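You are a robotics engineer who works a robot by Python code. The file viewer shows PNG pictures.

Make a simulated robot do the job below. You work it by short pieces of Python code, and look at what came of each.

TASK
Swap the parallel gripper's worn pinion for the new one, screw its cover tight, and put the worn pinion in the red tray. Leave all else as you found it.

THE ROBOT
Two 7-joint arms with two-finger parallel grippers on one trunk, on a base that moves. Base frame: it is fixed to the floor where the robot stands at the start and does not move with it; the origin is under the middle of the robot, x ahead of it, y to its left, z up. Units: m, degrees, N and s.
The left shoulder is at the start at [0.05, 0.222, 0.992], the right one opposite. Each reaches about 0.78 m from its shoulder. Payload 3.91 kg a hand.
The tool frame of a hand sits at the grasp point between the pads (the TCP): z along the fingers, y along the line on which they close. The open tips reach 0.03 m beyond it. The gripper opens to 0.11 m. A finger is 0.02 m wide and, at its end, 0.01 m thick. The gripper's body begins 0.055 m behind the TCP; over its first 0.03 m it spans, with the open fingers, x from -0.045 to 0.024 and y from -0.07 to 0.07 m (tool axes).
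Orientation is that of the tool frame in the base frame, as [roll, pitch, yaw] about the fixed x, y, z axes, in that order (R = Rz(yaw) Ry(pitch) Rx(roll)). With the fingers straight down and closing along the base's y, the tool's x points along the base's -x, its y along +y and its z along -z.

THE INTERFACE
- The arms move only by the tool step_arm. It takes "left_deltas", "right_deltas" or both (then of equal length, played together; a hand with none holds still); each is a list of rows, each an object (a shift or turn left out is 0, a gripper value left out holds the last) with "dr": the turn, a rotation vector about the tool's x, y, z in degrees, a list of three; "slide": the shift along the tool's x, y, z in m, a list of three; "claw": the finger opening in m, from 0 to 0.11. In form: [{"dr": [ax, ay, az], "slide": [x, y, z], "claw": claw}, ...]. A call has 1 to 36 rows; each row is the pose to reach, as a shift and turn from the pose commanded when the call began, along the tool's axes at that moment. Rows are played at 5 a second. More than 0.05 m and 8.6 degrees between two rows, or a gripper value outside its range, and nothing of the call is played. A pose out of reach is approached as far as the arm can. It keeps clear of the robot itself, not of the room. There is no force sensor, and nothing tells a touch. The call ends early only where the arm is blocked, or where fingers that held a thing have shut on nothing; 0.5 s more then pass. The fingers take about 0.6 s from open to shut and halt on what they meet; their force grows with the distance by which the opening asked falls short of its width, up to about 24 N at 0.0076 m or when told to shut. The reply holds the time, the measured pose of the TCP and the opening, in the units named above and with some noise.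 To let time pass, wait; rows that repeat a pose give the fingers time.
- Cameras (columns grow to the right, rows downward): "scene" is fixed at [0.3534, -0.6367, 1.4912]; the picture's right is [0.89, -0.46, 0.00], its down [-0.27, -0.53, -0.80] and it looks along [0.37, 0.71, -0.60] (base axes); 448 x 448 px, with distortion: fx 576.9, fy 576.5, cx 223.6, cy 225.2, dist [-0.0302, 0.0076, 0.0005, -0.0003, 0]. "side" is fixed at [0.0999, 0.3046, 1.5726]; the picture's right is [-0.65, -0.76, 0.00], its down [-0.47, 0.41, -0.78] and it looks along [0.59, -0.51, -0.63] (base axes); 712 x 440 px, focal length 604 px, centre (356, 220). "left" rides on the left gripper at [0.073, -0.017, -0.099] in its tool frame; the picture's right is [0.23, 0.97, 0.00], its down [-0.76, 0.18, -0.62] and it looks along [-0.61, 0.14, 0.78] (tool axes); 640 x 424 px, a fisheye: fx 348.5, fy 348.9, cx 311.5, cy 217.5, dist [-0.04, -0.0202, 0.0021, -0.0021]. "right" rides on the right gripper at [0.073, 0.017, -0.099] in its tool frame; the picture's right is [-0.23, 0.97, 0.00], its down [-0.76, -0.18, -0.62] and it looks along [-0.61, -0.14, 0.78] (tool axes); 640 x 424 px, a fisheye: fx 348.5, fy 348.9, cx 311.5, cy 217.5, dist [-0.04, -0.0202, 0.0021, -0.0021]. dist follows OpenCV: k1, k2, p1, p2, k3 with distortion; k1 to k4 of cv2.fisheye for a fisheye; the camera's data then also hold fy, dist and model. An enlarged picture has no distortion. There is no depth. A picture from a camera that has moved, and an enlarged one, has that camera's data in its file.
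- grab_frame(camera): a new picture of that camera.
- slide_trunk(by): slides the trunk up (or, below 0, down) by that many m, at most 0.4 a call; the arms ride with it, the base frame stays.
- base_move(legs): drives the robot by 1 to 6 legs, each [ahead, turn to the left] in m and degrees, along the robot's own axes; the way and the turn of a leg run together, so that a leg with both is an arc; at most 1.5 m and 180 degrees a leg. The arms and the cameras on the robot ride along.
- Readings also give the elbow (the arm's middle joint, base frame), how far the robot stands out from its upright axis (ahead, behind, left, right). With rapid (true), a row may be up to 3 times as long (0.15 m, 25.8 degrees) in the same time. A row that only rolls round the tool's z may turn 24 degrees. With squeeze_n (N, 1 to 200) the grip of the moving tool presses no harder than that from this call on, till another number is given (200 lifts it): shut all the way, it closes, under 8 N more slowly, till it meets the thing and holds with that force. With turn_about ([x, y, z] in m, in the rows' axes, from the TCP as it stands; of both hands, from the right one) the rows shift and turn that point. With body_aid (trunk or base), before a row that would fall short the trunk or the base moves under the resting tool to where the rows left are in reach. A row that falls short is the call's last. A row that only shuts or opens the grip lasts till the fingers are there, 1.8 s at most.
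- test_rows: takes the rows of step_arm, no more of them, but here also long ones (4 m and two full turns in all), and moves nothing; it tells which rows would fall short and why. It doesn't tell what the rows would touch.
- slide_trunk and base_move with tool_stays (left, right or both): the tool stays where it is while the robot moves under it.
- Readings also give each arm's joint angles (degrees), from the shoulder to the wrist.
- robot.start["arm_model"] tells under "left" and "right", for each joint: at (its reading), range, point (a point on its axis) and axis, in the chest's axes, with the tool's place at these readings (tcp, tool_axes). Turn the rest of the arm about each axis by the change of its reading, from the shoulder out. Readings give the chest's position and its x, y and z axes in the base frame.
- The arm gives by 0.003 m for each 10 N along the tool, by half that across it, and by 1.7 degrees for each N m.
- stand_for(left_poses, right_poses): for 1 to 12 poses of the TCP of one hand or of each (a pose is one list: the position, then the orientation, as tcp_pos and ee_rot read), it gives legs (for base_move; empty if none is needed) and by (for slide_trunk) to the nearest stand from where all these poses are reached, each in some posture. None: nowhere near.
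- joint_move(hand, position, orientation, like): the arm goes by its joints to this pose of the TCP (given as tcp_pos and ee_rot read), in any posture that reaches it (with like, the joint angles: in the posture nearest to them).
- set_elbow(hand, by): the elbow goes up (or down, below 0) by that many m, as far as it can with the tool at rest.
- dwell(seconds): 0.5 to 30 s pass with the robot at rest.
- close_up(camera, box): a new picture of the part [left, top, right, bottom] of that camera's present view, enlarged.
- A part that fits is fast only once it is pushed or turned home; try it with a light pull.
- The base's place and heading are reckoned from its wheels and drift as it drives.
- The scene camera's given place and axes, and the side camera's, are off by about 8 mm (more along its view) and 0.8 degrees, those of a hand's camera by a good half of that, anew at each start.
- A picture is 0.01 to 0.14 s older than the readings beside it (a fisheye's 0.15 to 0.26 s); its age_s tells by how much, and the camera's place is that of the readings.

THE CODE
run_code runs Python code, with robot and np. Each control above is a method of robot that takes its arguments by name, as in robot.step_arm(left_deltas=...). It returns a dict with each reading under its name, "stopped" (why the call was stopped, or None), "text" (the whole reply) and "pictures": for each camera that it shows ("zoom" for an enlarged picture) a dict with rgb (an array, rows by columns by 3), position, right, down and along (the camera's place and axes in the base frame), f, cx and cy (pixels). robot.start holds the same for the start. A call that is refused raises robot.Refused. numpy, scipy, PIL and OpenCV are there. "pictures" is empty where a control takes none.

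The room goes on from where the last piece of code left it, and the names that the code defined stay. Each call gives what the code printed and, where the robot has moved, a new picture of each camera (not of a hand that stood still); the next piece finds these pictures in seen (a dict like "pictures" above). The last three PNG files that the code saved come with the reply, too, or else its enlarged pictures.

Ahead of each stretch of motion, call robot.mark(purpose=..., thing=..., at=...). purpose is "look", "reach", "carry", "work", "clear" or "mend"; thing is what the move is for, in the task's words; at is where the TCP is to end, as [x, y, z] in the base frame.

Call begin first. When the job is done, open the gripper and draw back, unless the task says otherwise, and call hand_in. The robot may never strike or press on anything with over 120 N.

Request:
begin()

```text
The code runs in /workdir/runs/start0.
clock: 0.0
left_tcp_pos: [0.2552, 0.1123, 1.1023]
left_ee_rot: [-180.0, 0.0, -180.0]
left_finger_gap: 0.1097
left_joint angles: [127.5, 32.9, -67.9, 107.3, 137.5, -115.2, 92.3]
left_elbow: [0.2518, 0.3671, 1.1578]
right_tcp_pos: [0.3566, -0.1901, 1.0975]
right_ee_rot: [-180.0, 0.1, 180.0]
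right_finger_gap: 0.1102
right_joint angles: [134.0, 42.0, -89.9, 94.4, -52.5, 115.2, -118.9]
right_elbow: [0.2173, -0.4073, 1.1571]
trunk travel left (down, up): [-0.234, 0.249]
robot x, y, heading: [-0.0023, -0.0021, -0.1]
stands out: [0.402, 0.293, 0.435, 0.468]
chest position: [-0.0004, -0.0003, 0.9914]
chest axes: [[1.0, 0.0, 0.0], [0.0, 1.0, 0.0], [0.0, 0.0, 1.0]]
at 0 s; pictures: scene, right, left, side
```

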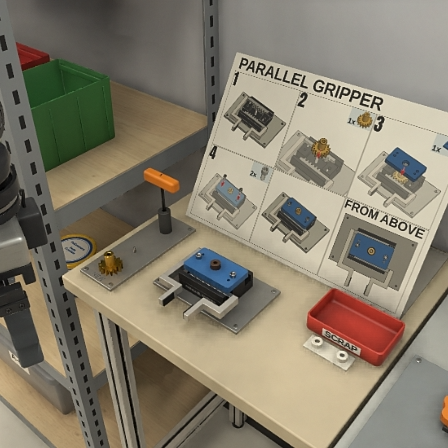

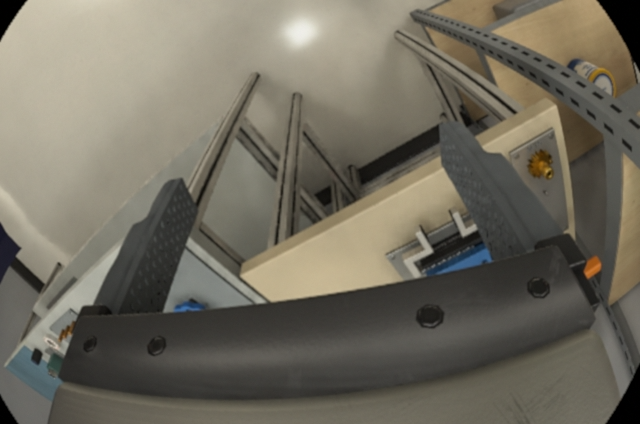

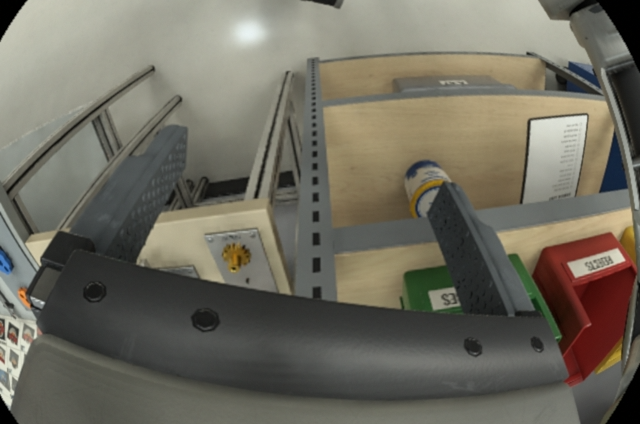

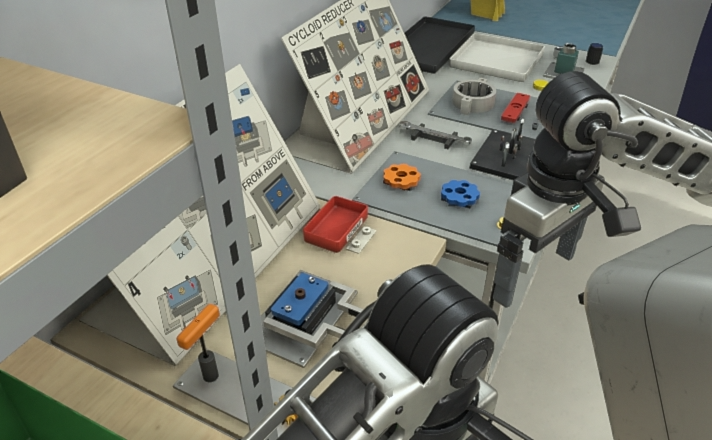

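```python
from PIL import Image
import cv2, json
def save(p,name,scale=1):
    im=Image.fromarray(np.asarray(p['rgb']).astype(np.uint8))
    if scale!=1: im=im.resize((int(im.width*scale),int(im.height*scale)),Image.LANCZOS)
    im.save(name)
def cu(cam,box,name=None):
    r=robot.close_up(camera=cam,box=box)
    p=r['pictures']['zoom']
    if name: save(p,name)
    return p
print(robot.start.keys())
print(robot.start['arm_model'])
a=cu('scene',[185,45,448,308],'a.png')
print({k:(v if k!='rgb' else v.shape) for k,v in a.items()})
b=cu('scene',[145,215,285,355],'b.png')
c=cu('scene',[70,160,210,300],'c.png')
```

```text
dict_keys(['stopped', 'text', 'clock', 'left_tcp_pos', 'left_ee_rot', 'left_finger_gap', 'left_joint angles', 'left_elbow', 'right_tcp_pos', 'right_ee_rot', 'right_finger_gap', 'right_joint angles', 'right_elbow', 'trunk travel left (down, up)', 'robot x, y, heading', 'stands out', 'chest position', 'chest axes', 'pictures', 'arm_model'])
{'left': {'at': [127.47, 32.89, -67.91, 107.3, 137.53, -115.17, 92.26], 'range': [[-66.0, 170.0], [-23.0, 147.0], [-147.0, 147.0], [2.0, 144.0], [-164.0, 164.0], [-115.0, 115.0], [-172.0, 172.0]], 'point': [[0.05, 0.1578, 0.0], [0.05, 0.2222, 0.0], [0.1095, 0.2707, 0.0456], [0.2518, 0.3683, 0.1641], [0.2622, 0.2907, 0.2167], [0.2553, 0.1136, 0.3], [0.2553, 0.1136, 0.245]], 'axis': [[0.0, -1.0, 0.0], [-0.6083, 0.0, 0.7937], [-0.6665, -0.543, -0.5108], [0.7257, -0.3158, -0.6112], [0.0354, 0.9043, -0.4253], [-0.9992, 0.0391, 0.0001], [0.0001, 0.0001, 1.0]], 'slides': [False, False, False, False, False, False, False], 'tcp': [0.2553, 0.1135, 0.11], 'tool_axes': [[-1.0, -0.0004, 0.0001], [-0.0004, 1.0, -0.0001], [-0.0001, -0.0001, -1.0]]}, 'right': {'at': [134.04, 41.99, -89.86, 94.4, -52.49, 115.16, -118.88], 'range': [[-66.0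, 170.0], [-23.0, 147.0], [-147.0, 147.0], [2.0, 144.0], [-164.0, 164.0], [-115.0, 115.0], [-172.0, 172.0]], 'point': [[0.05, -0.1578, 0.0], [0.05, -0.2222, 0.0], [0.0977, -0.282, 0.0461], [0.2186, -0.4065, 0.1631], [0.2702, -0.3457, 0.2134], [0.3558, -0.1905, 0.2968], [0.3558, -0.1904, 0.2418]], 'axis': [[0.0, -1.0, 0.0], [0.6952, 0.0, -0.7189], [0.5343, -0.669, 0.5167], [-0.6964, -0.0018, 0.7177], [0.4368, 0.7924, 0.4259], [-0.8757, 0.4828, -0.0001], [0.0004, 0.0006, -1.0]], 'slides': [False, False, False, False, False, False, False], 'tcp': [0.3559, -0.1904, 0.1068], 'tool_axes': [[-1.0, -0.0001, -0.0004], [-0.0001, 1.0, 0.0006], [0.0004, 0.0006, -1.0]]}}
{'position': array([ 0.3534, -0.6367,  1.4912]), 'right': array([ 0.8878, -0.4602,  0.    ]), 'down': array([-0.2745, -0.5296, -0.8026]), 'along': array([ 0.3693,  0.7125, -0.5966]), 'f': 975.3, 'cx': 65.5, 'cy': 307.3, 'age_s': 0.043, 'rgb': (448, 448, 3)}
at 0 s; pictures: a.png, b.png, c.png
```

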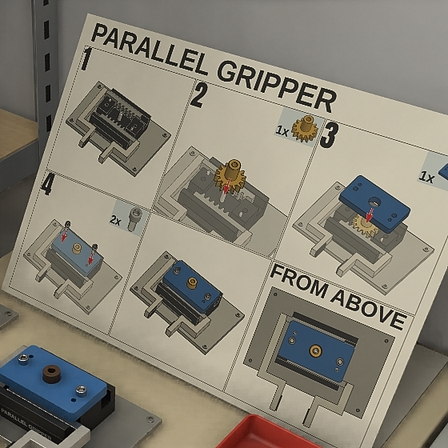

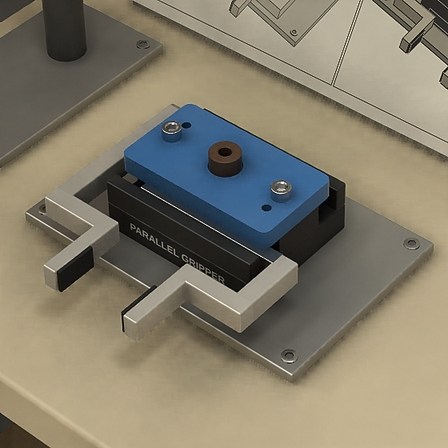

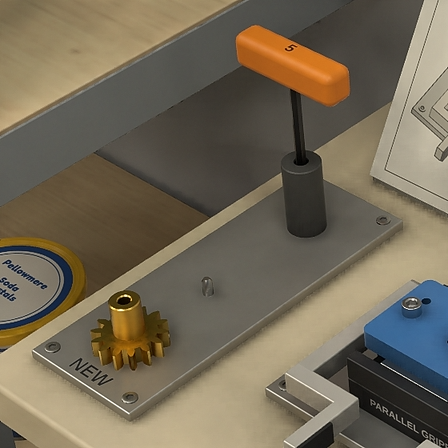

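```python
def mont(ps,name,cols=2):
    ims=[np.asarray(p['rgb']).astype(np.uint8) if isinstance(p,dict) else p for p in ps]
    h=max(i.shape[0] for i in ims); w=max(i.shape[1] for i in ims)
    rows=(len(ims)+cols-1)//cols
    M=np.zeros((h*rows,w*cols,3),np.uint8)
    for k,i in enumerate(ims):
        M[(k//cols)*h:(k//cols)*h+i.shape[0],(k%cols)*w:(k%cols)*w+i.shape[1]]=i
    Image.fromarray(M).save(name)
ps=[cu('scene',b) for b in ([215,75,295,155],[275,105,365,195],[355,125,448,218],[192,155,277,240],[255,175,335,255],[330,210,420,300])]
mont(ps,'a.png',3)
ps=[cu('scene',b) for b in ([295,280,410,395],[295,315,370,390],[180,230,255,305],[75,225,150,300])]
mont(ps,'b.png',2)
ps=[cu('side',b) for b in ([255,265,375,370],[290,185,390,265],[165,295,265,420],[240,350,340,440])]
mont(ps,'c.png',2)
print([p['rgb'].shape for p in ps])
```

```text
[(440, 712, 3), (440, 712, 3), (440, 712, 3), (440, 712, 3)]
at 0 s; pictures: a.png, b.png, c.png
```

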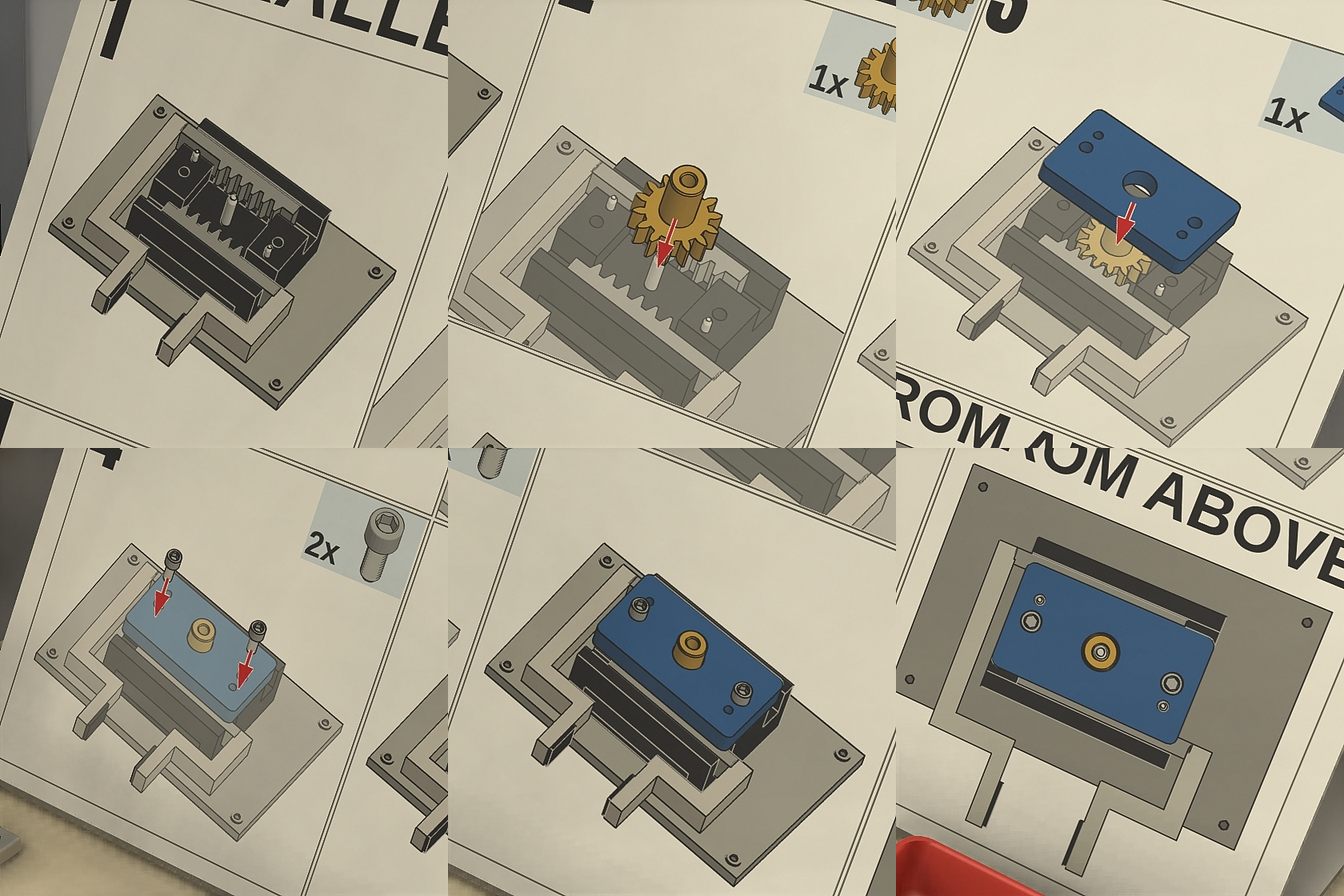

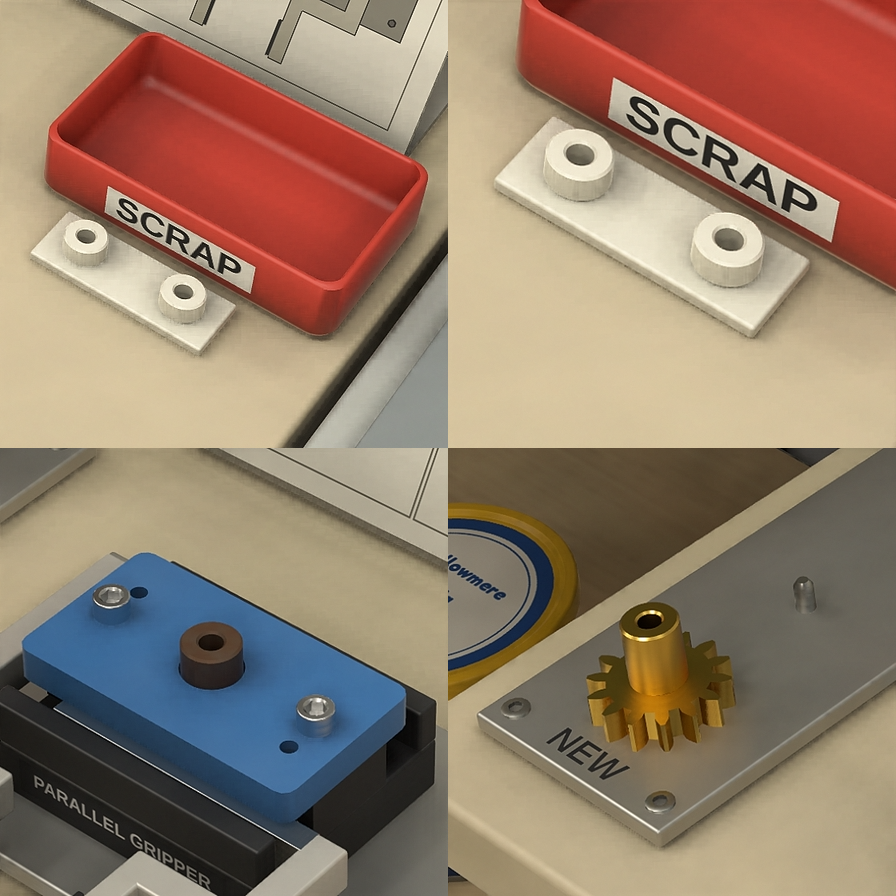

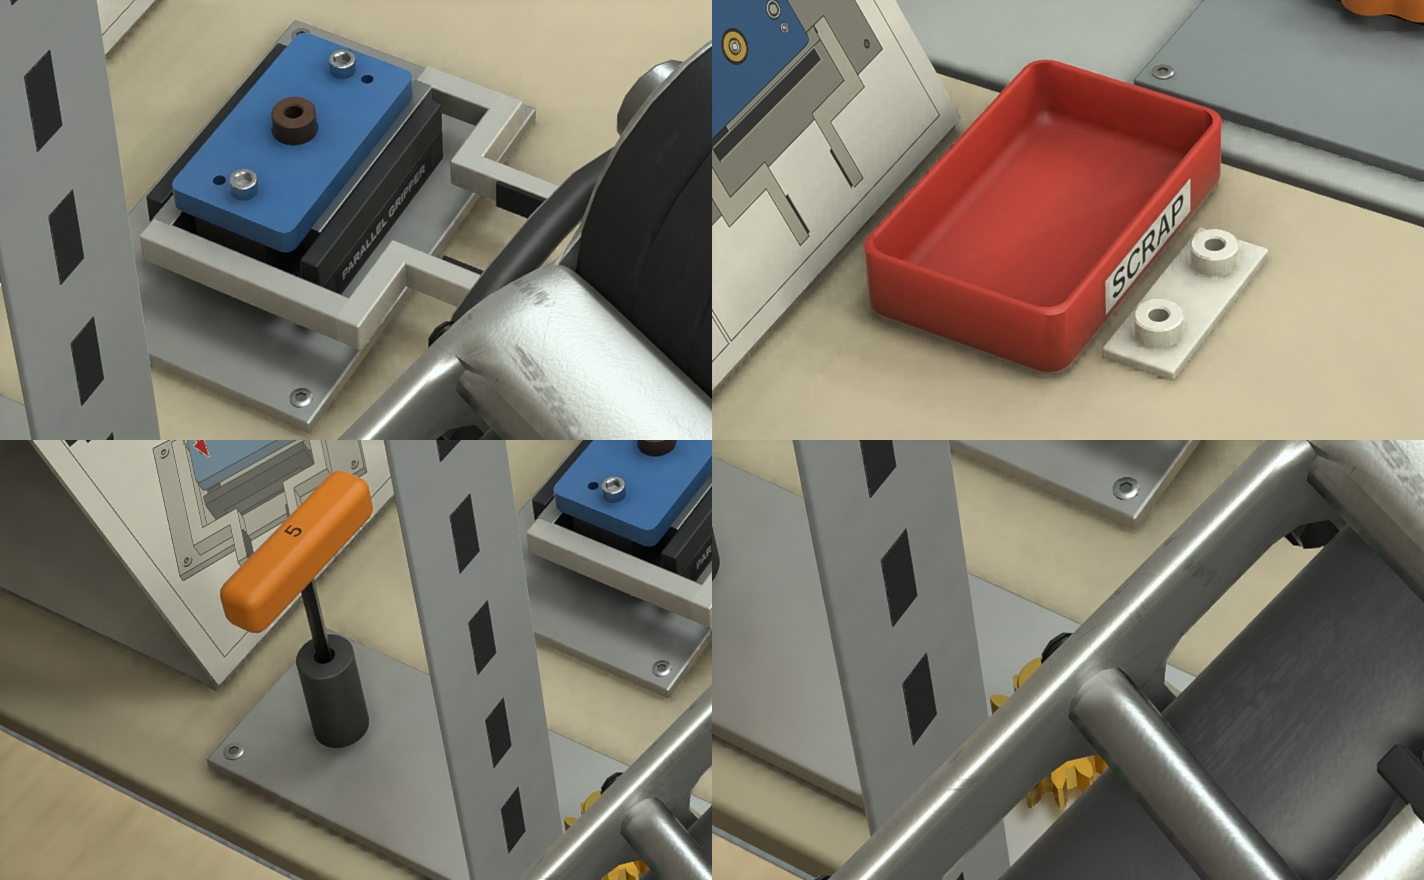

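```python
from scipy.spatial.transform import Rotation as Rot
def ray(p,u,v):
    if p.get('dist') is not None and len(p.get('dist',[]))>0:
        K=np.array([[p['f'],0,p['cx']],[0,p.get('fy',p['f']),p['cy']],[0,0,1.]])
        pt=np.array([[[u,v]]],float)
        if 'fish' in str(p.get('model','')):
            x,y=cv2.fisheye.undistortPoints(pt,K,np.array(p['dist'],float))[0,0]
        else:
            x,y=cv2.undistortPoints(pt,K,np.array(p['dist'],float))[0,0]
    else:
        x=(u-p['cx'])/p['f']; y=(v-p['cy'])/p['f']
    d=np.array(p['right'])*x+np.array(p['down'])*y+np.array(p['along'])
    return np.array(p['position'],float), d/np.linalg.norm(d)
def tri(*rs):
    A=np.zeros((3,3));b=np.zeros(3)
    for o,d in rs:
        M=np.eye(3)-np.outer(d,d);A+=M;b+=M@o
    X=np.linalg.solve(A,b)
    e=[np.linalg.norm(np.cross(X-o,d)) for o,d in rs]
    return X,max(e)
def onz(r,z):
    o,d=r; return o+d*(z-o[2])/d[2]
def proj(p,X):
    X=np.atleast_2d(X)-np.array(p['position'])
    x=X@np.array(p['right']);y=X@np.array(p['down']);z=X@np.array(p['along'])
    if p.get('dist') is not None and len(p.get('dist',[]))>0:
        K=np.array([[p['f'],0,p['cx']],[0,p.get('fy',p['f']),p['cy']],[0,0,1.]])
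        P=np.stack([x,y,z],1)[:,None,:]
        if 'fish' in str(p.get('model','')):
            return cv2.fisheye.projectPoints(P,np.zeros(3),np.zeros(3),K,np.array(p['dist'],float))[0][:,0]
        return cv2.projectPoints(P,np.zeros(3),np.zeros(3),K,np.array(p['dist'],float))[0][:,0]
    return np.stack([p['cx']+p['f']*x/z,p['cy']+p['f']*y/z],1)
np.set_printoptions(precision=4,suppress=True,linewidth=150)
for k,p in robot.start['pictures'].items(): print(k,{a:b for a,b in p.items() if a!='rgb'})
S1=cu('scene',[180,230,255,305]); S2=cu('scene',[145,215,285,355]); S3=cu('scene',[70,160,210,300]); S4=cu('scene',[295,315,370,390]); S5=cu('scene',[295,280,410,395]); S6=cu('scene',[75,225,150,300])
D1=cu('side',[255,265,375,370]); D2=cu('side',[290,185,390,265]); D3=cu('side',[165,295,265,420])
P={}
for n,a,b in [('screwL',(S1,111,148),(D1,243,179)),('screwR',(S1,316,259),(D1,342,60)),('hub',(S1,212,192),(D1,294,111)),('dowL',(S1,139,144),(D1,219,180)),('dowR',(S1,289,299),(D1,367,79)),
  ('holdL',(S4,131,154),(D2,446,314)),('holdR',(S4,280,238),(D2,502,243)),('key5',(S3,291,48),(D3,293,91)),('keyhole',(S3,301,162),(D3,324,215)),('plateFarR',(S3,383,220),None),('baseNL',(S2,42,209),(D1,301,398)),('baseFR',(S2,411,243),(D1,301,33))]:
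    if b is None: continue
    X,e=tri(ray(*a),ray(*b)); P[n]=X; print(n,X,round(e,4))
```

```text
scene {'position': array([ 0.3534, -0.6367,  1.4912]), 'right': array([ 0.8878, -0.4602,  0.    ]), 'down': array([-0.2745, -0.5296, -0.8026]), 'along': array([ 0.3693,  0.7125, -0.5966]), 'f': 576.9, 'cx': 223.6, 'cy': 225.2, 'fy': 576.5, 'dist': array([-0.0302,  0.0076,  0.0005, -0.0003,  0.    ]), 'model': 'radial', 'age_s': 0.043}
right {'position': array([ 0.2825, -0.1717,  1.1981]), 'right': array([0.2262, 0.9741, 0.0004]), 'down': array([ 0.7622, -0.1772,  0.6227]), 'along': array([ 0.6067, -0.1405, -0.7825]), 'f': 348.5, 'cx': 311.5, 'cy': 217.5, 'fy': 348.9, 'dist': array([-0.04  , -0.0202,  0.0021, -0.0021]), 'model': 'fisheye', 'age_s': 0.195}
left {'position': array([0.1826, 0.0965, 1.1985]), 'right': array([-0.2265,  0.9741, -0.0007]), 'down': array([0.761 , 0.1774, 0.624 ]), 'along': array([ 0.6078,  0.1408, -0.7815]), 'f': 348.5, 'cx': 311.5, 'cy': 217.5, 'fy': 348.9, 'dist': array([-0.04  , -0.0202,  0.0021, -0.0021]), 'model': 'fisheye', 'age_s': 0.201}
side {'position': array([0.0999, 0.3046, 1.5726]), 'right': array([-0.6527, -0.7577,  0.    ]), 'down': array([-0.4747,  0.4089, -0.7794]), 'along': array([ 0.5906, -0.5087, -0.6265]), 'f': 604.4, 'cx': 356.0, 'cy': 220.0, 'age_s': 0.076}
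screwL [ 0.6283 -0.015   0.9249] 0.0057
screwR [ 0.654  -0.0773  0.9246] 0.0066
hub [ 0.6411 -0.0464  0.9282] 0.0063
dowL [ 0.638  -0.0111  0.9195] 0.0059
dowR [ 0.6445 -0.0814  0.9189] 0.0063
holdL [ 0.7109 -0.2162  0.8854] 0.0076
holdR [ 0.7258 -0.2529  0.8858] 0.0079
key5 [0.6277 0.1201 0.995 ] 0.0047
keyhole [0.6281 0.1198 0.9242] 0.0048
baseNL [0.568  0.0075 0.8804] 0.0048
baseFR [ 0.7129 -0.0996  0.8819] 0.0068
at 0 s; pictures: 025_zoom.png, 026_zoom.png, 027_zoom.png
```

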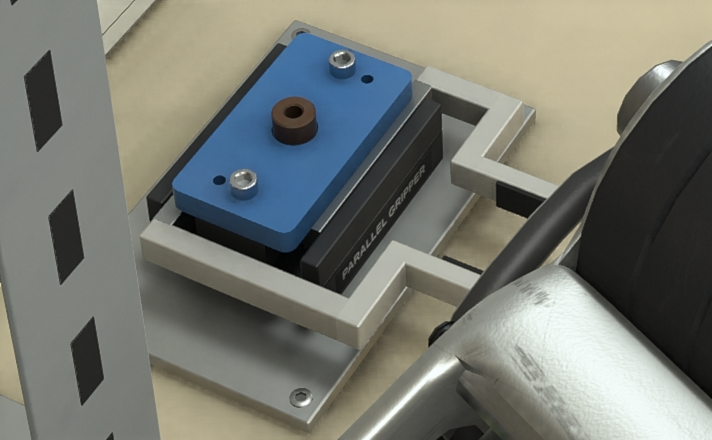

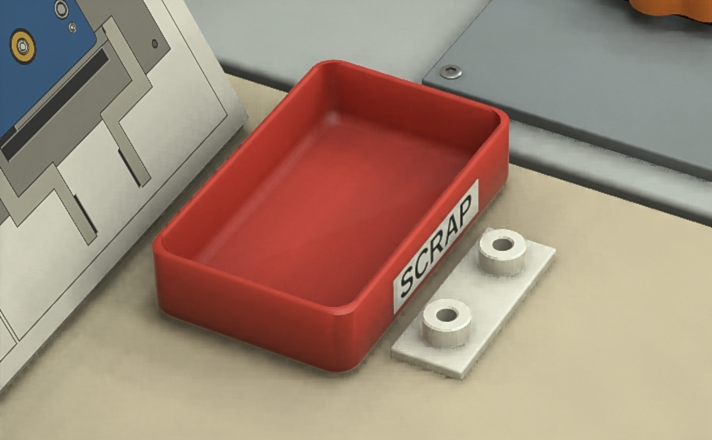

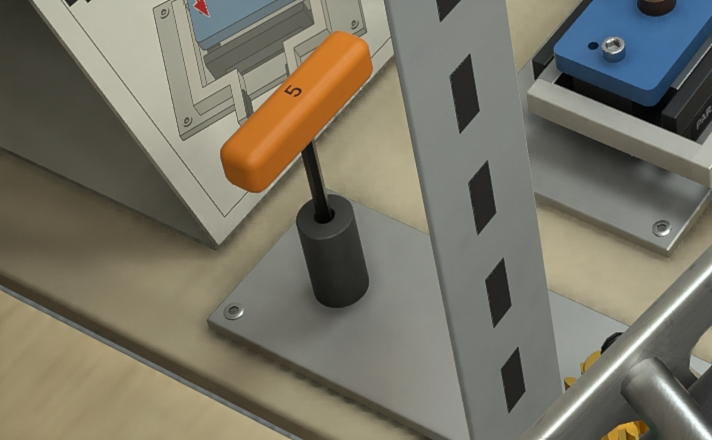

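```python
sc=robot.start['pictures']['scene']; sd=robot.start['pictures']['side']; rc=robot.start['pictures']['right']; lc=robot.start['pictures']['left']
zt=0.874
for n,uv in dict(tabNL=(64,276),tabN=(295,447),tabR=(340,440),tabFR=(447,270),boardBL=(186,216),boardBR=(408,317),tabL=(200,193)).items():
    print(n,onz(ray(sc,*uv),zt))
for n,uv in dict(tabNR=(446,239),boardBL=(178,364),boardBR=(319,204),tabFL=(53,340)).items():
    print(n,onz(ray(sd,*uv),zt))
print('right cam', onz(ray(rc,243,273),zt), onz(ray(rc,556,105),zt))
print('left cam', onz(ray(lc,269,207),zt))
print('new pinion top',tri(ray(S6,200,172),ray(rc,549,175),ray(lc,235,268)))
print('board top R', ray(sd,240,65), 'L', ray(sc,237,53))
R0=cu('right',[370,90,610,290]); L0=cu('left',[150,190,310,300])
mont([R0,L0],'a.png',1)
save(sc,'b.png',2); save(sd,'c.png',2)
print({a:b for a,b in R0.items() if a!='rgb'})
```

```text
tabNL [0.4449 0.0969 0.874 ]
tabN [ 0.6077 -0.3299  0.874 ]
tabR [ 0.6607 -0.3471  0.874 ]
tabFR [ 1.0026 -0.1759  0.874 ]
boardBL [0.6873 0.1572 0.874 ]
boardBR [ 0.8731 -0.2278  0.874 ]
tabL [0.743  0.2145 0.874 ]
tabNR [ 0.6134 -0.3486  0.874 ]
boardBL [0.676  0.1428 0.874 ]
boardBR [ 0.8415 -0.241   0.874 ]
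tabFL [0.8363 0.262  0.874 ]
right cam [ 0.6086 -0.3457  0.874 ] [0.4341 0.0893 0.874 ]
left cam [0.431 0.103 0.874]
new pinion top (array([0.5154, 0.0736, 0.9033]), np.float64(0.005553680902527458))
board top R (array([0.0999, 0.3046, 1.5726]), array([ 0.7976, -0.4458, -0.4063])) L (array([ 0.3534, -0.6367,  1.4912]), array([ 0.4523,  0.8241, -0.3411]))
{'position': array([ 0.2825, -0.1717,  1.1981]), 'right': array([0.2262, 0.9741, 0.0004]), 'down': array([ 0.7622, -0.1772,  0.6227]), 'along': array([ 0.6067, -0.1405, -0.7825]), 'f': 521.1, 'cx': -88.9, 'cy': 393.4, 'age_s': 0.195}
at 0 s; pictures: a.png, b.png, c.png
```

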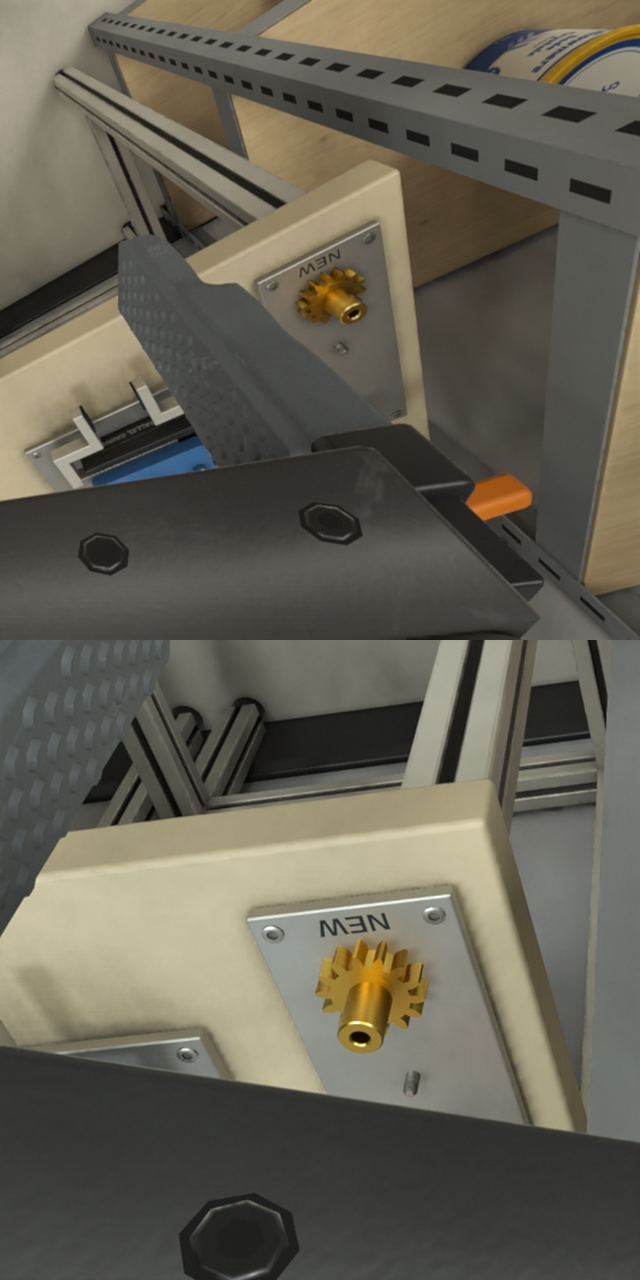

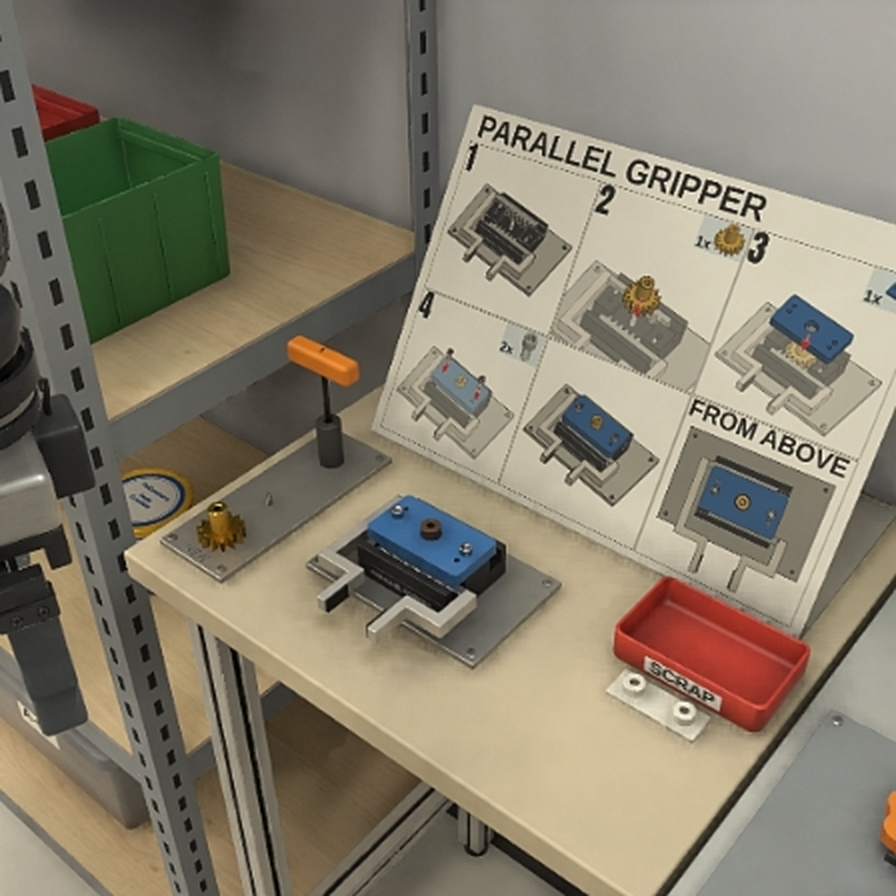

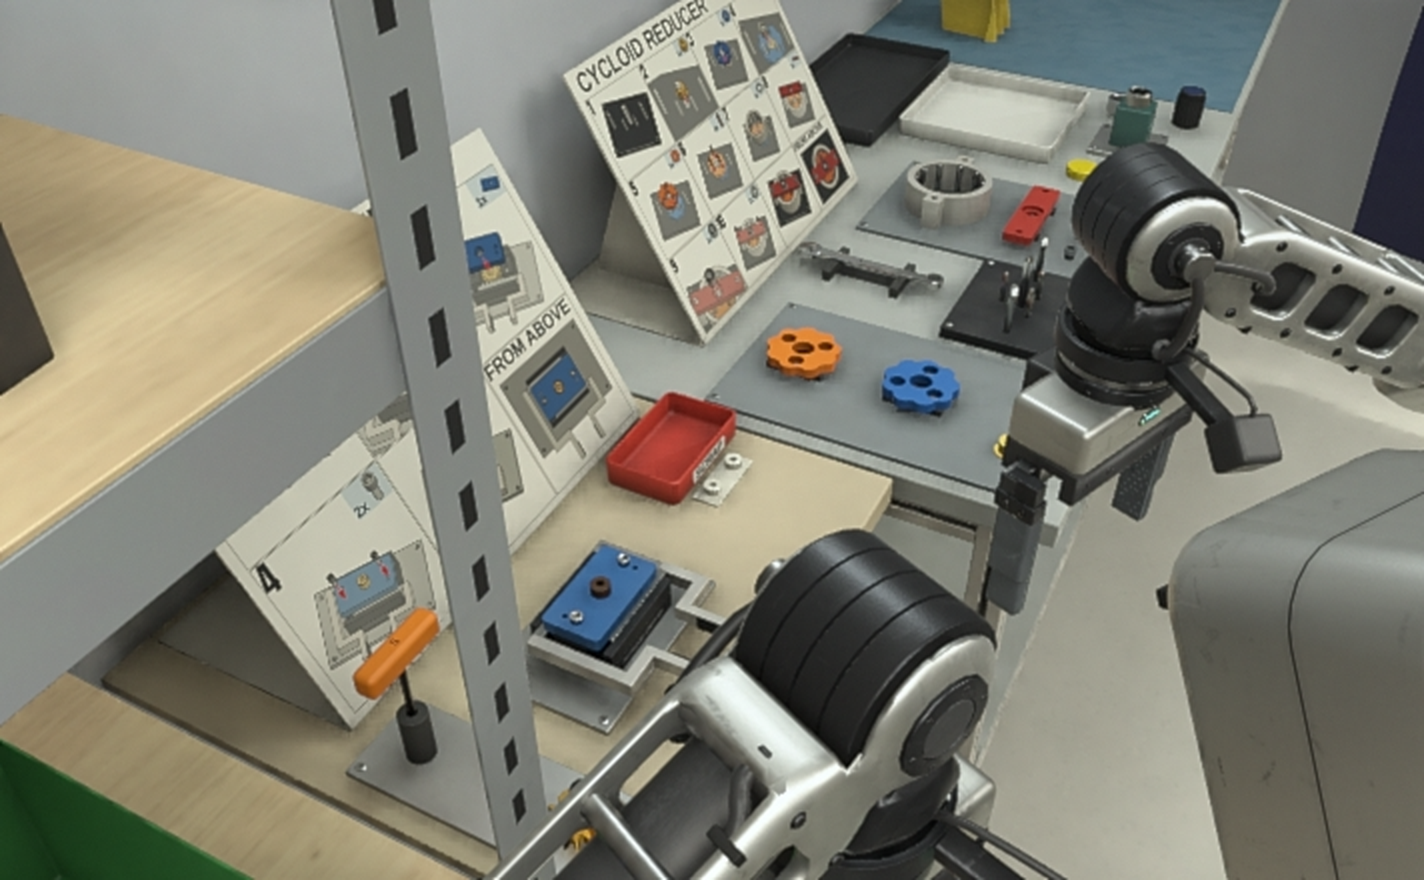

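```python
TH=np.radians(22.0)
U=np.array([np.cos(TH),np.sin(TH),0]);V=np.array([-np.sin(TH),np.cos(TH),0]);Z=np.array([0,0,1.])
def uv(X): return np.array([X@U,X@V,X[2]])
def xy(u,v,z): return u*U+v*V+z*Z
def az(*rs):
    q=[(np.array([o[0],o[1],0]),np.array([d[0],d[1],0])/np.hypot(d[0],d[1])) for o,d in rs]
    return tri(*q)
X,e=az(ray(sd,222,220),ray(sc,58,300),ray(lc,314,240),ray(rc,560,80)); print('post',X,uv(X),e)
# shelf heights at the post
for nm,p,px in [('upper shelf top',sd,(194,141)),('upper shelf bottom',sd,(203,196)),('mid shelf top',sc,(54,211))]:
    o,d=ray(p,*px); t=np.hypot(*(X-o)[:2])/np.hypot(*d[:2]); print(nm,o+d*t, o+d*(t+0.03))
X2,e=az(ray(sc,212,60),ray(R0,560,580));print('rear post',X2,uv(X2))
for n in P: print(n,uv(P[n]))
for n,X in dict(NL=[0.434,0.095,.874],NR=[0.61,-0.347,.874],bBL=[0.676,0.143,.874],bBR=[0.8415,-0.241,.874],newp=[0.5154,0.0736,0.9033]).items(): print(n,uv(np.array(X)))
o,d=ray(sd,240,65); t=(-0.538-o@V)/(d@V); print('board top',uv(o+d*t))
# key handle
for a,b in [((S3,245,32),(D3,238,160)),((S3,339,72),(D3,354,37))]:
    X,e=tri(ray(*a),ray(*b));print('handle end',uv(X),e)
for a,b in [((S5,55,132),(D2,345,308)),((S5,150,35),(D2,158,244)),((S5,422,172),(D2,328,62)),((S5,332,288),(D2,505,115))]:
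    X,e=tri(ray(*a),ray(*b));print('tray',uv(X),e)
def pose(u,v,z,yaw): return list(xy(u,v,z))+[180,0,yaw]
yw=22-90
ps=[pose(.627,-.124,1.01,yw),pose(.627,-.124,1.08,yw),pose(.577,-.283,.93,yw),pose(.577,-.25,1.06,yw),pose(.578,-.505,.91,yw),pose(.505,-.125,.92,yw),pose(.64,-.48,.92,yw)]
print(robot.stand_for(right_poses=ps)['text'])
```

```text
post [0.4301 0.1545 0.    ] [ 0.4567 -0.0179  0.    ] 0.002898935798415145
upper shelf top [0.4327 0.1602 1.3616] [0.4565 0.1499 1.3466]
upper shelf bottom [0.4331 0.1613 1.3164] [0.4557 0.1516 1.2991]
mid shelf top [0.4581 0.1512 0.9635] [0.4614 0.176  0.9469]
rear post [0.8065 0.2836 0.    ] [ 0.8541 -0.0392  0.    ]
screwL [ 0.5769 -0.2493  0.9249]
screwR [ 0.5774 -0.3167  0.9246]
hub [ 0.577  -0.2832  0.9282]
dowL [ 0.5873 -0.2493  0.9195]
dowR [ 0.5671 -0.317   0.9189]
holdL [ 0.5782 -0.4667  0.8854]
holdR [ 0.5782 -0.5064  0.8858]
key5 [ 0.6269 -0.1238  0.995 ]
keyhole [ 0.6273 -0.1243  0.9242]
baseNL [ 0.5295 -0.2058  0.8804]
baseFR [ 0.6237 -0.3594  0.8819]
NL [ 0.438  -0.0745  0.874 ]
NR [ 0.4356 -0.5502  0.874 ]
bBL [ 0.6803 -0.1206  0.874 ]
bBR [ 0.6899 -0.5387  0.874 ]
newp [ 0.5054 -0.1248  0.9033]
board top [ 0.8363 -0.538   1.1259]
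handle end [ 0.6254 -0.0911  0.9924] 0.004685873665436828
handle end [ 0.6265 -0.1571  0.9933] 0.006020168539404689
tray [ 0.5988 -0.438   0.9022] 0.00790448926990103
tray [ 0.6653 -0.4373  0.903 ] 0.007390595851176272
tray [ 0.6658 -0.5488  0.9027] 0.008660958147263254
tray [ 0.5988 -0.5499  0.9017] 0.007966749846531257
legs: [[0.0, -26.6], [0.1677, 0.0], [0.0, 86.6]]
by: 0.0
at 0 s; pictures: scene, side
```

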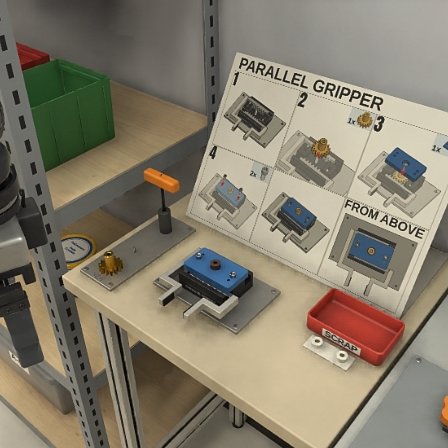

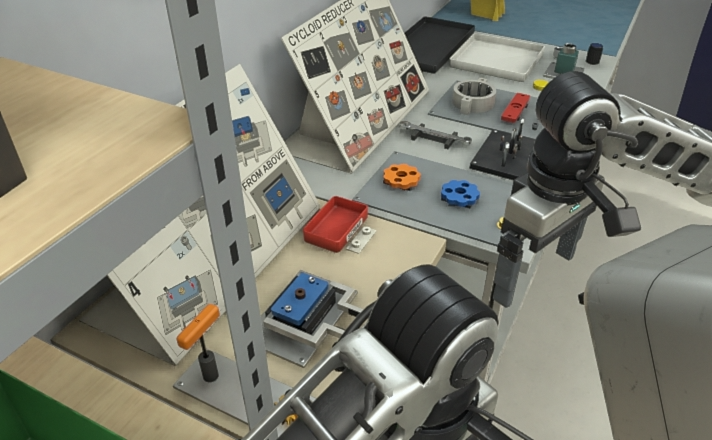

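```python
rs=[robot.grab_frame(camera='right') for i in range(8)]
print(rs[0]['text']); print(rs[0].keys())
for r in rs:
    p=r['pictures']['right']
    print(r.get('clock'),r.get('right_tcp_pos'),r.get('right_ee_rot'),p['position'],p['along'],p['right'])
for z in (0,0.1,0.2): print(onz(ray(lc,336,7),z),onz(ray(lc,305,0),z))
a=cu('left',[260,0,400,70],'a.png')
```

```text
taken
dict_keys(['stopped', 'text', 'taken', 'pictures'])
None None None [ 0.2825 -0.1717  1.1981] [ 0.6067 -0.1405 -0.7825] [0.2262 0.9741 0.0004]
None None None [ 0.2825 -0.1717  1.1981] [ 0.6067 -0.1405 -0.7825] [0.2262 0.9741 0.0004]
None None None [ 0.2825 -0.1717  1.1981] [ 0.6067 -0.1405 -0.7825] [0.2262 0.9741 0.0004]
None None None [ 0.2825 -0.1717  1.1981] [ 0.6067 -0.1405 -0.7825] [0.2262 0.9741 0.0004]
None None None [ 0.2825 -0.1717  1.1981] [ 0.6067 -0.1405 -0.7825] [0.2262 0.9741 0.0004]
None None None [ 0.2825 -0.1717  1.1981] [ 0.6067 -0.1405 -0.7825] [0.2262 0.9741 0.0004]
None None None [ 0.2825 -0.1717  1.1981] [ 0.6067 -0.1405 -0.7825] [0.2262 0.9741 0.0004]
None None None [ 0.2825 -0.1717  1.1981] [ 0.6067 -0.1405 -0.7825] [0.2262 0.9741 0.0004]
[0.2326 0.1902 0.    ] [0.232  0.0853 0.    ]
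[0.2284 0.1824 0.1   ] [0.2279 0.0862 0.1   ]
[0.2243 0.1746 0.2   ] [0.2237 0.0871 0.2   ]
at 0 s; pictures: a.png
```

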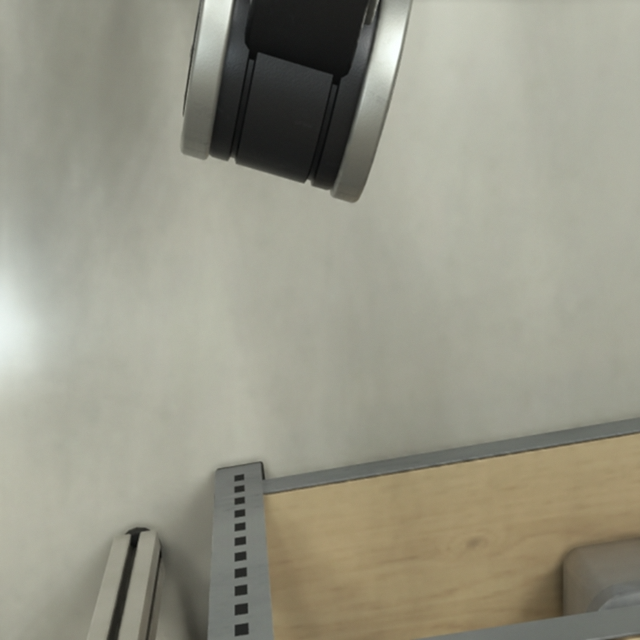

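```python
from scipy.optimize import least_squares
AM=robot.start['arm_model']
def fk(q,hand='right',pts=False):
    m=AM[hand]; R=np.eye(3); t=np.zeros(3); out=[]
    for i in range(7):
        a=np.array(m['axis'][i]);a/=np.linalg.norm(a);p=np.array(m['point'][i])
        out.append(R@p+t)
        Ri=Rot.from_rotvec(a*np.radians(q[i]-m['at'][i])).as_matrix(); ti=p-Ri@p
        t=R@ti+t; R=R@Ri
    T=R@np.array(m['tcp'])+t; Rt=R@np.array(m['tool_axes']).T
    return (T,Rt,out) if pts else (T,Rt)
def Rdown(yaw): return Rot.from_euler('xyz',[180,0,yaw],degrees=True).as_matrix()
def Rz(a): return Rot.from_euler('z',a,degrees=True).as_matrix()
def ik(p,R,q0):
    rg=np.array(AM['right']['range']);rg[6]=[-400,400]
    def f(q):
        T,Rt=fk(q); return np.r_[(T-p)*1000,np.degrees(Rot.from_matrix(Rt@R.T).as_rotvec())*5,(q-q0)*0.003]
    s=least_squares(f,np.clip(q0,rg[:,0]+.5,rg[:,1]-.5),bounds=(rg[:,0],rg[:,1])); return s.x,np.abs(s.fun[:6]).max()
for (L,h,tz) in [(0.11,30,0.0),(0.11,30,0.1)]:
    ch=np.array([np.sin(np.radians(h)),1-np.cos(np.radians(h)),0])*L/np.radians(h)+[0,0,0.992+tz]
    print(L,h,tz,'chest',uv(ch),'Rhand',uv(ch+Rz(h)@[0.356,-0.19,0]),'Lhand',uv(ch+Rz(h)@[0.255,0.113,0]),'Lelb',uv(ch+Rz(h)@[0.252,0.368,0]))
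    w=ch+Rz(h)@[0.255,0.113,0.3-tz]; print(' left wrist in side cam',proj(sd,w),'dist',np.linalg.norm(w-sd['position']))
    q=np.array(AM['right']['at'])
    for n,(u,v,z) in dict(keyup=(.627,-.124,1.05),key=(.627,-.124,.987),turn=(.577,-.25,1.04),turnR=(.577,-.317,1.04),scr=(.577,-.317,.952),hold=(.578,-.506,.917),tray=(.632,-.48,.92),newp=(.505,-.125,.92)).items():
        q,e=ik(Rz(-h)@(xy(u,v,z)-ch),Rdown(112-h),q); print('  ',n,q.round(0),round(e,2))
print(proj(sd,[0.255,0.113,1.291]))
```

```text
0.11 30 0.0 chest [ 0.1079 -0.0133  0.992 ] Rhand [ 0.4869 -0.1519  0.992 ] Lhand [0.3447 0.1341 0.992 ] Lelb [0.3063 0.3862 0.992 ]
 left wrist in side cam [[212.0371 454.9601]] dist 0.3317678592066115
   keyup [ 129.   26. -109.   66.  -58.  104.  -45.] 0.0
   key [ 125.   30. -111.   76.  -61.   96.  -41.] 0.0
   turn [ 136.   50. -111.   86.  -62.  107.  -48.] 0.0
   turnR [ 138.   57. -113.   83.  -67.  111.  -57.] 0.0
   scr [ 132.   64. -116.   95.  -72.  101.  -54.] 0.0
   hold [ 132.   77. -121.   74.  -84.  103.  -87.] 0.0
   tray [ 124.   65. -119.   61.  -79.   98.  -88.] 0.0
   newp [ 130.   43. -114.  114.  -62.   84.  -19.] 0.0
0.11 30 0.1 chest [ 0.1079 -0.0133  1.092 ] Rhand [ 0.4869 -0.1519  1.092 ] Lhand [0.3447 0.1341 1.092 ] Lelb [0.3063 0.3862 1.092 ]
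 left wrist in side cam [[212.0371 454.9601]] dist 0.3317678592066115
   keyup [ 121.   32. -111.   80.  -64.   92.  -39.] 0.0
   key [ 116.   34. -114.   85.  -68.   84.  -37.] 0.0
   turn [ 128.   57. -114.   98.  -69.   96.  -44.] 0.0
   turnR [ 130.   65. -115.   96.  -73.  100.  -53.] 0.0
   scr [ 121.   68. -120.  101.  -79.   88.  -52.] 0.0
   hold [ 120.   81. -123.   78.  -85.   88.  -86.] 0.0
   tray [ 113.   68. -121.   67.  -79.   85.  -87.] 0.0
   newp [ 116.   45. -116.  119.  -78.   75.  -14.] 0.0
[[428.6646 331.6353]]
at 0 s; pictures: none, as the robot has not moved
```

```python
robot.mark(purpose="reach",thing="hex key",at=[0.628,0.12,0.99])
r=robot.base_move(legs=[[0.10,30]])
print(r['text'])
last=r
```

```text
clock: 2.0
left_tcp_pos: [0.2577, 0.2527, 1.1019]
left_ee_rot: [-179.9, 0.0, -149.6]
left_finger_gap: 0.1097
left_joint angles: [127.5, 32.9, -67.9, 107.4, 137.6, -115.2, 92.3]
left_elbow: [0.1235, 0.4721, 1.1557]
right_tcp_pos: [0.4989, 0.0411, 1.0992]
right_ee_rot: [180.0, 0.0, -149.4]
right_finger_gap: 0.1102
right_joint angles: [134.0, 42.0, -89.8, 94.4, -52.5, 115.2, -118.9]
right_elbow: [0.4886, -0.213, 1.1575]
trunk travel left (down, up): [-0.234, 0.249]
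robot x, y, heading: [0.0946, 0.0285, 30.4]
stands out: [0.402, 0.293, 0.435, 0.469]
chest position: [0.0964, 0.025, 0.991]
chest axes: [[0.8615, 0.5078, 0.0], [-0.5078, 0.8615, 0.0001], [0.0, -0.0001, 1.0]]
at 2 s; pictures: scene, right, left, side
```

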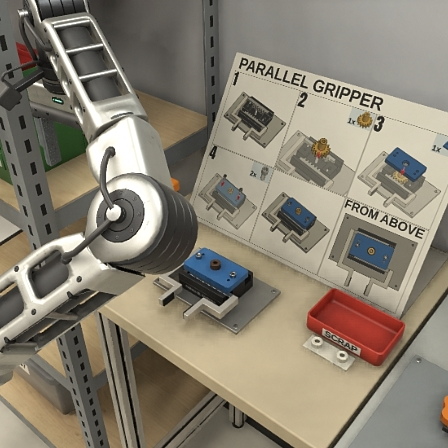

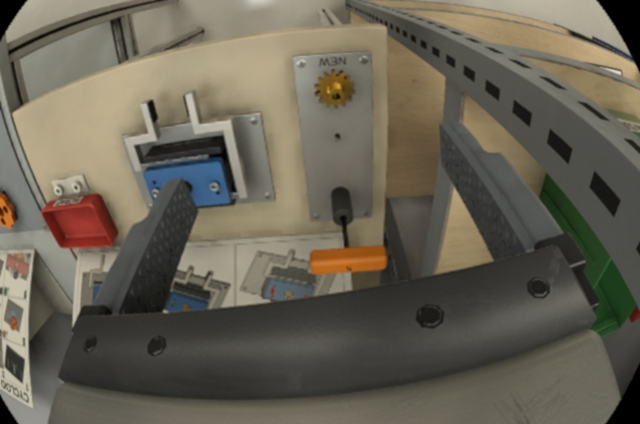

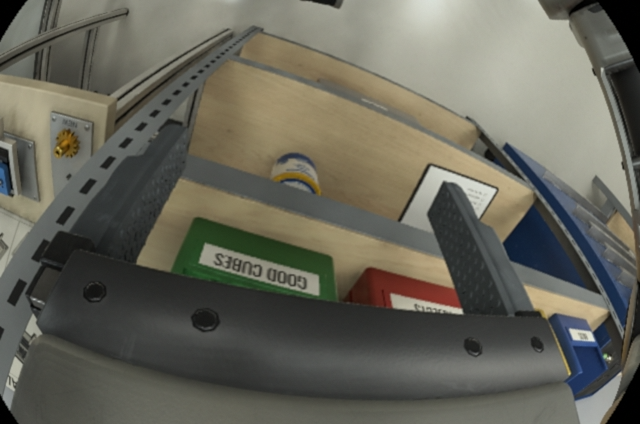

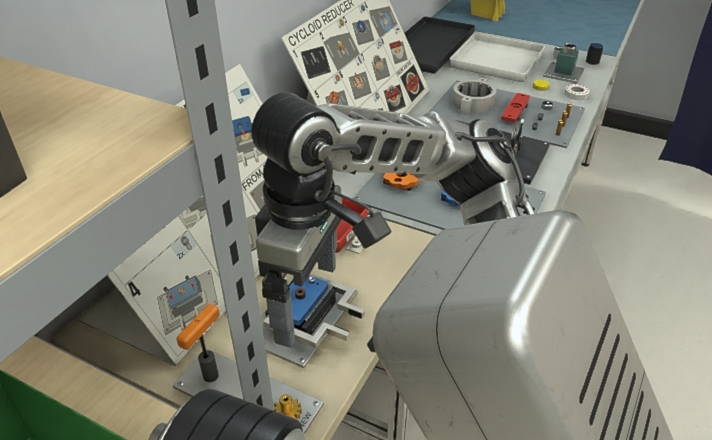

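```python
W={'scene':(448,448),'side':(712,440),'right':(640,424),'left':(640,424)}
def frame(cam): return robot.grab_frame(camera=cam)['pictures'][cam]
def zat(cam,X,half=None,fr=None):
    fr=fr or frame(cam)
    u,v=proj(fr,X)[0]
    half=half or {'scene':37,'side':37,'right':53,'left':53}[cam]
    w,h=W[cam]
    u=np.clip(u,half,w-half);v=np.clip(v,half,h-half)
    return cu(cam,[int(round(u-half)),int(round(v-half)),int(round(u-half))+2*half,int(round(v-half))+2*half])
A1=cu('right',[280,40,390,150]);A2=cu('right',[295,175,400,280]);A3=cu('right',[175,105,285,215]);A4=cu('right',[35,115,150,230])
mont([A1,A2,A3,A4],'a.png',2)
for p in (A1,A2,A3,A4): print({a:b for a,b in p.items() if a!='rgb'})
```

```text
{'position': array([0.4274, 0.0196, 1.1975]), 'right': array([-0.2994,  0.9542, -0.0002]), 'down': array([0.7462, 0.2344, 0.6231]), 'along': array([ 0.5945,  0.1864, -0.7822]), 'f': 1673.5, 'cx': 189.8, 'cy': 968.8, 'age_s': 0.201}
{'position': array([0.4274, 0.0196, 1.1975]), 'right': array([-0.2994,  0.9542, -0.0002]), 'down': array([0.7462, 0.2344, 0.6231]), 'along': array([ 0.5945,  0.1864, -0.7822]), 'f': 2055.2, 'cx': 98.1, 'cy': 257.8, 'age_s': 0.201}
{'position': array([0.4274, 0.0196, 1.1975]), 'right': array([-0.2994,  0.9542, -0.0002]), 'down': array([0.7462, 0.2344, 0.6231]), 'along': array([ 0.5945,  0.1864, -0.7822]), 'f': 1783.9, 'cx': 776.1, 'cy': 645.8, 'age_s': 0.201}
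{'position': array([0.4274, 0.0196, 1.1975]), 'right': array([-0.2994,  0.9542, -0.0002]), 'down': array([0.7462, 0.2344, 0.6231]), 'along': array([ 0.5945,  0.1864, -0.7822]), 'f': 1001.7, 'cx': 1146.4, 'cy': 507.8, 'age_s': 0.201}
at 2 s; pictures: a.png
```

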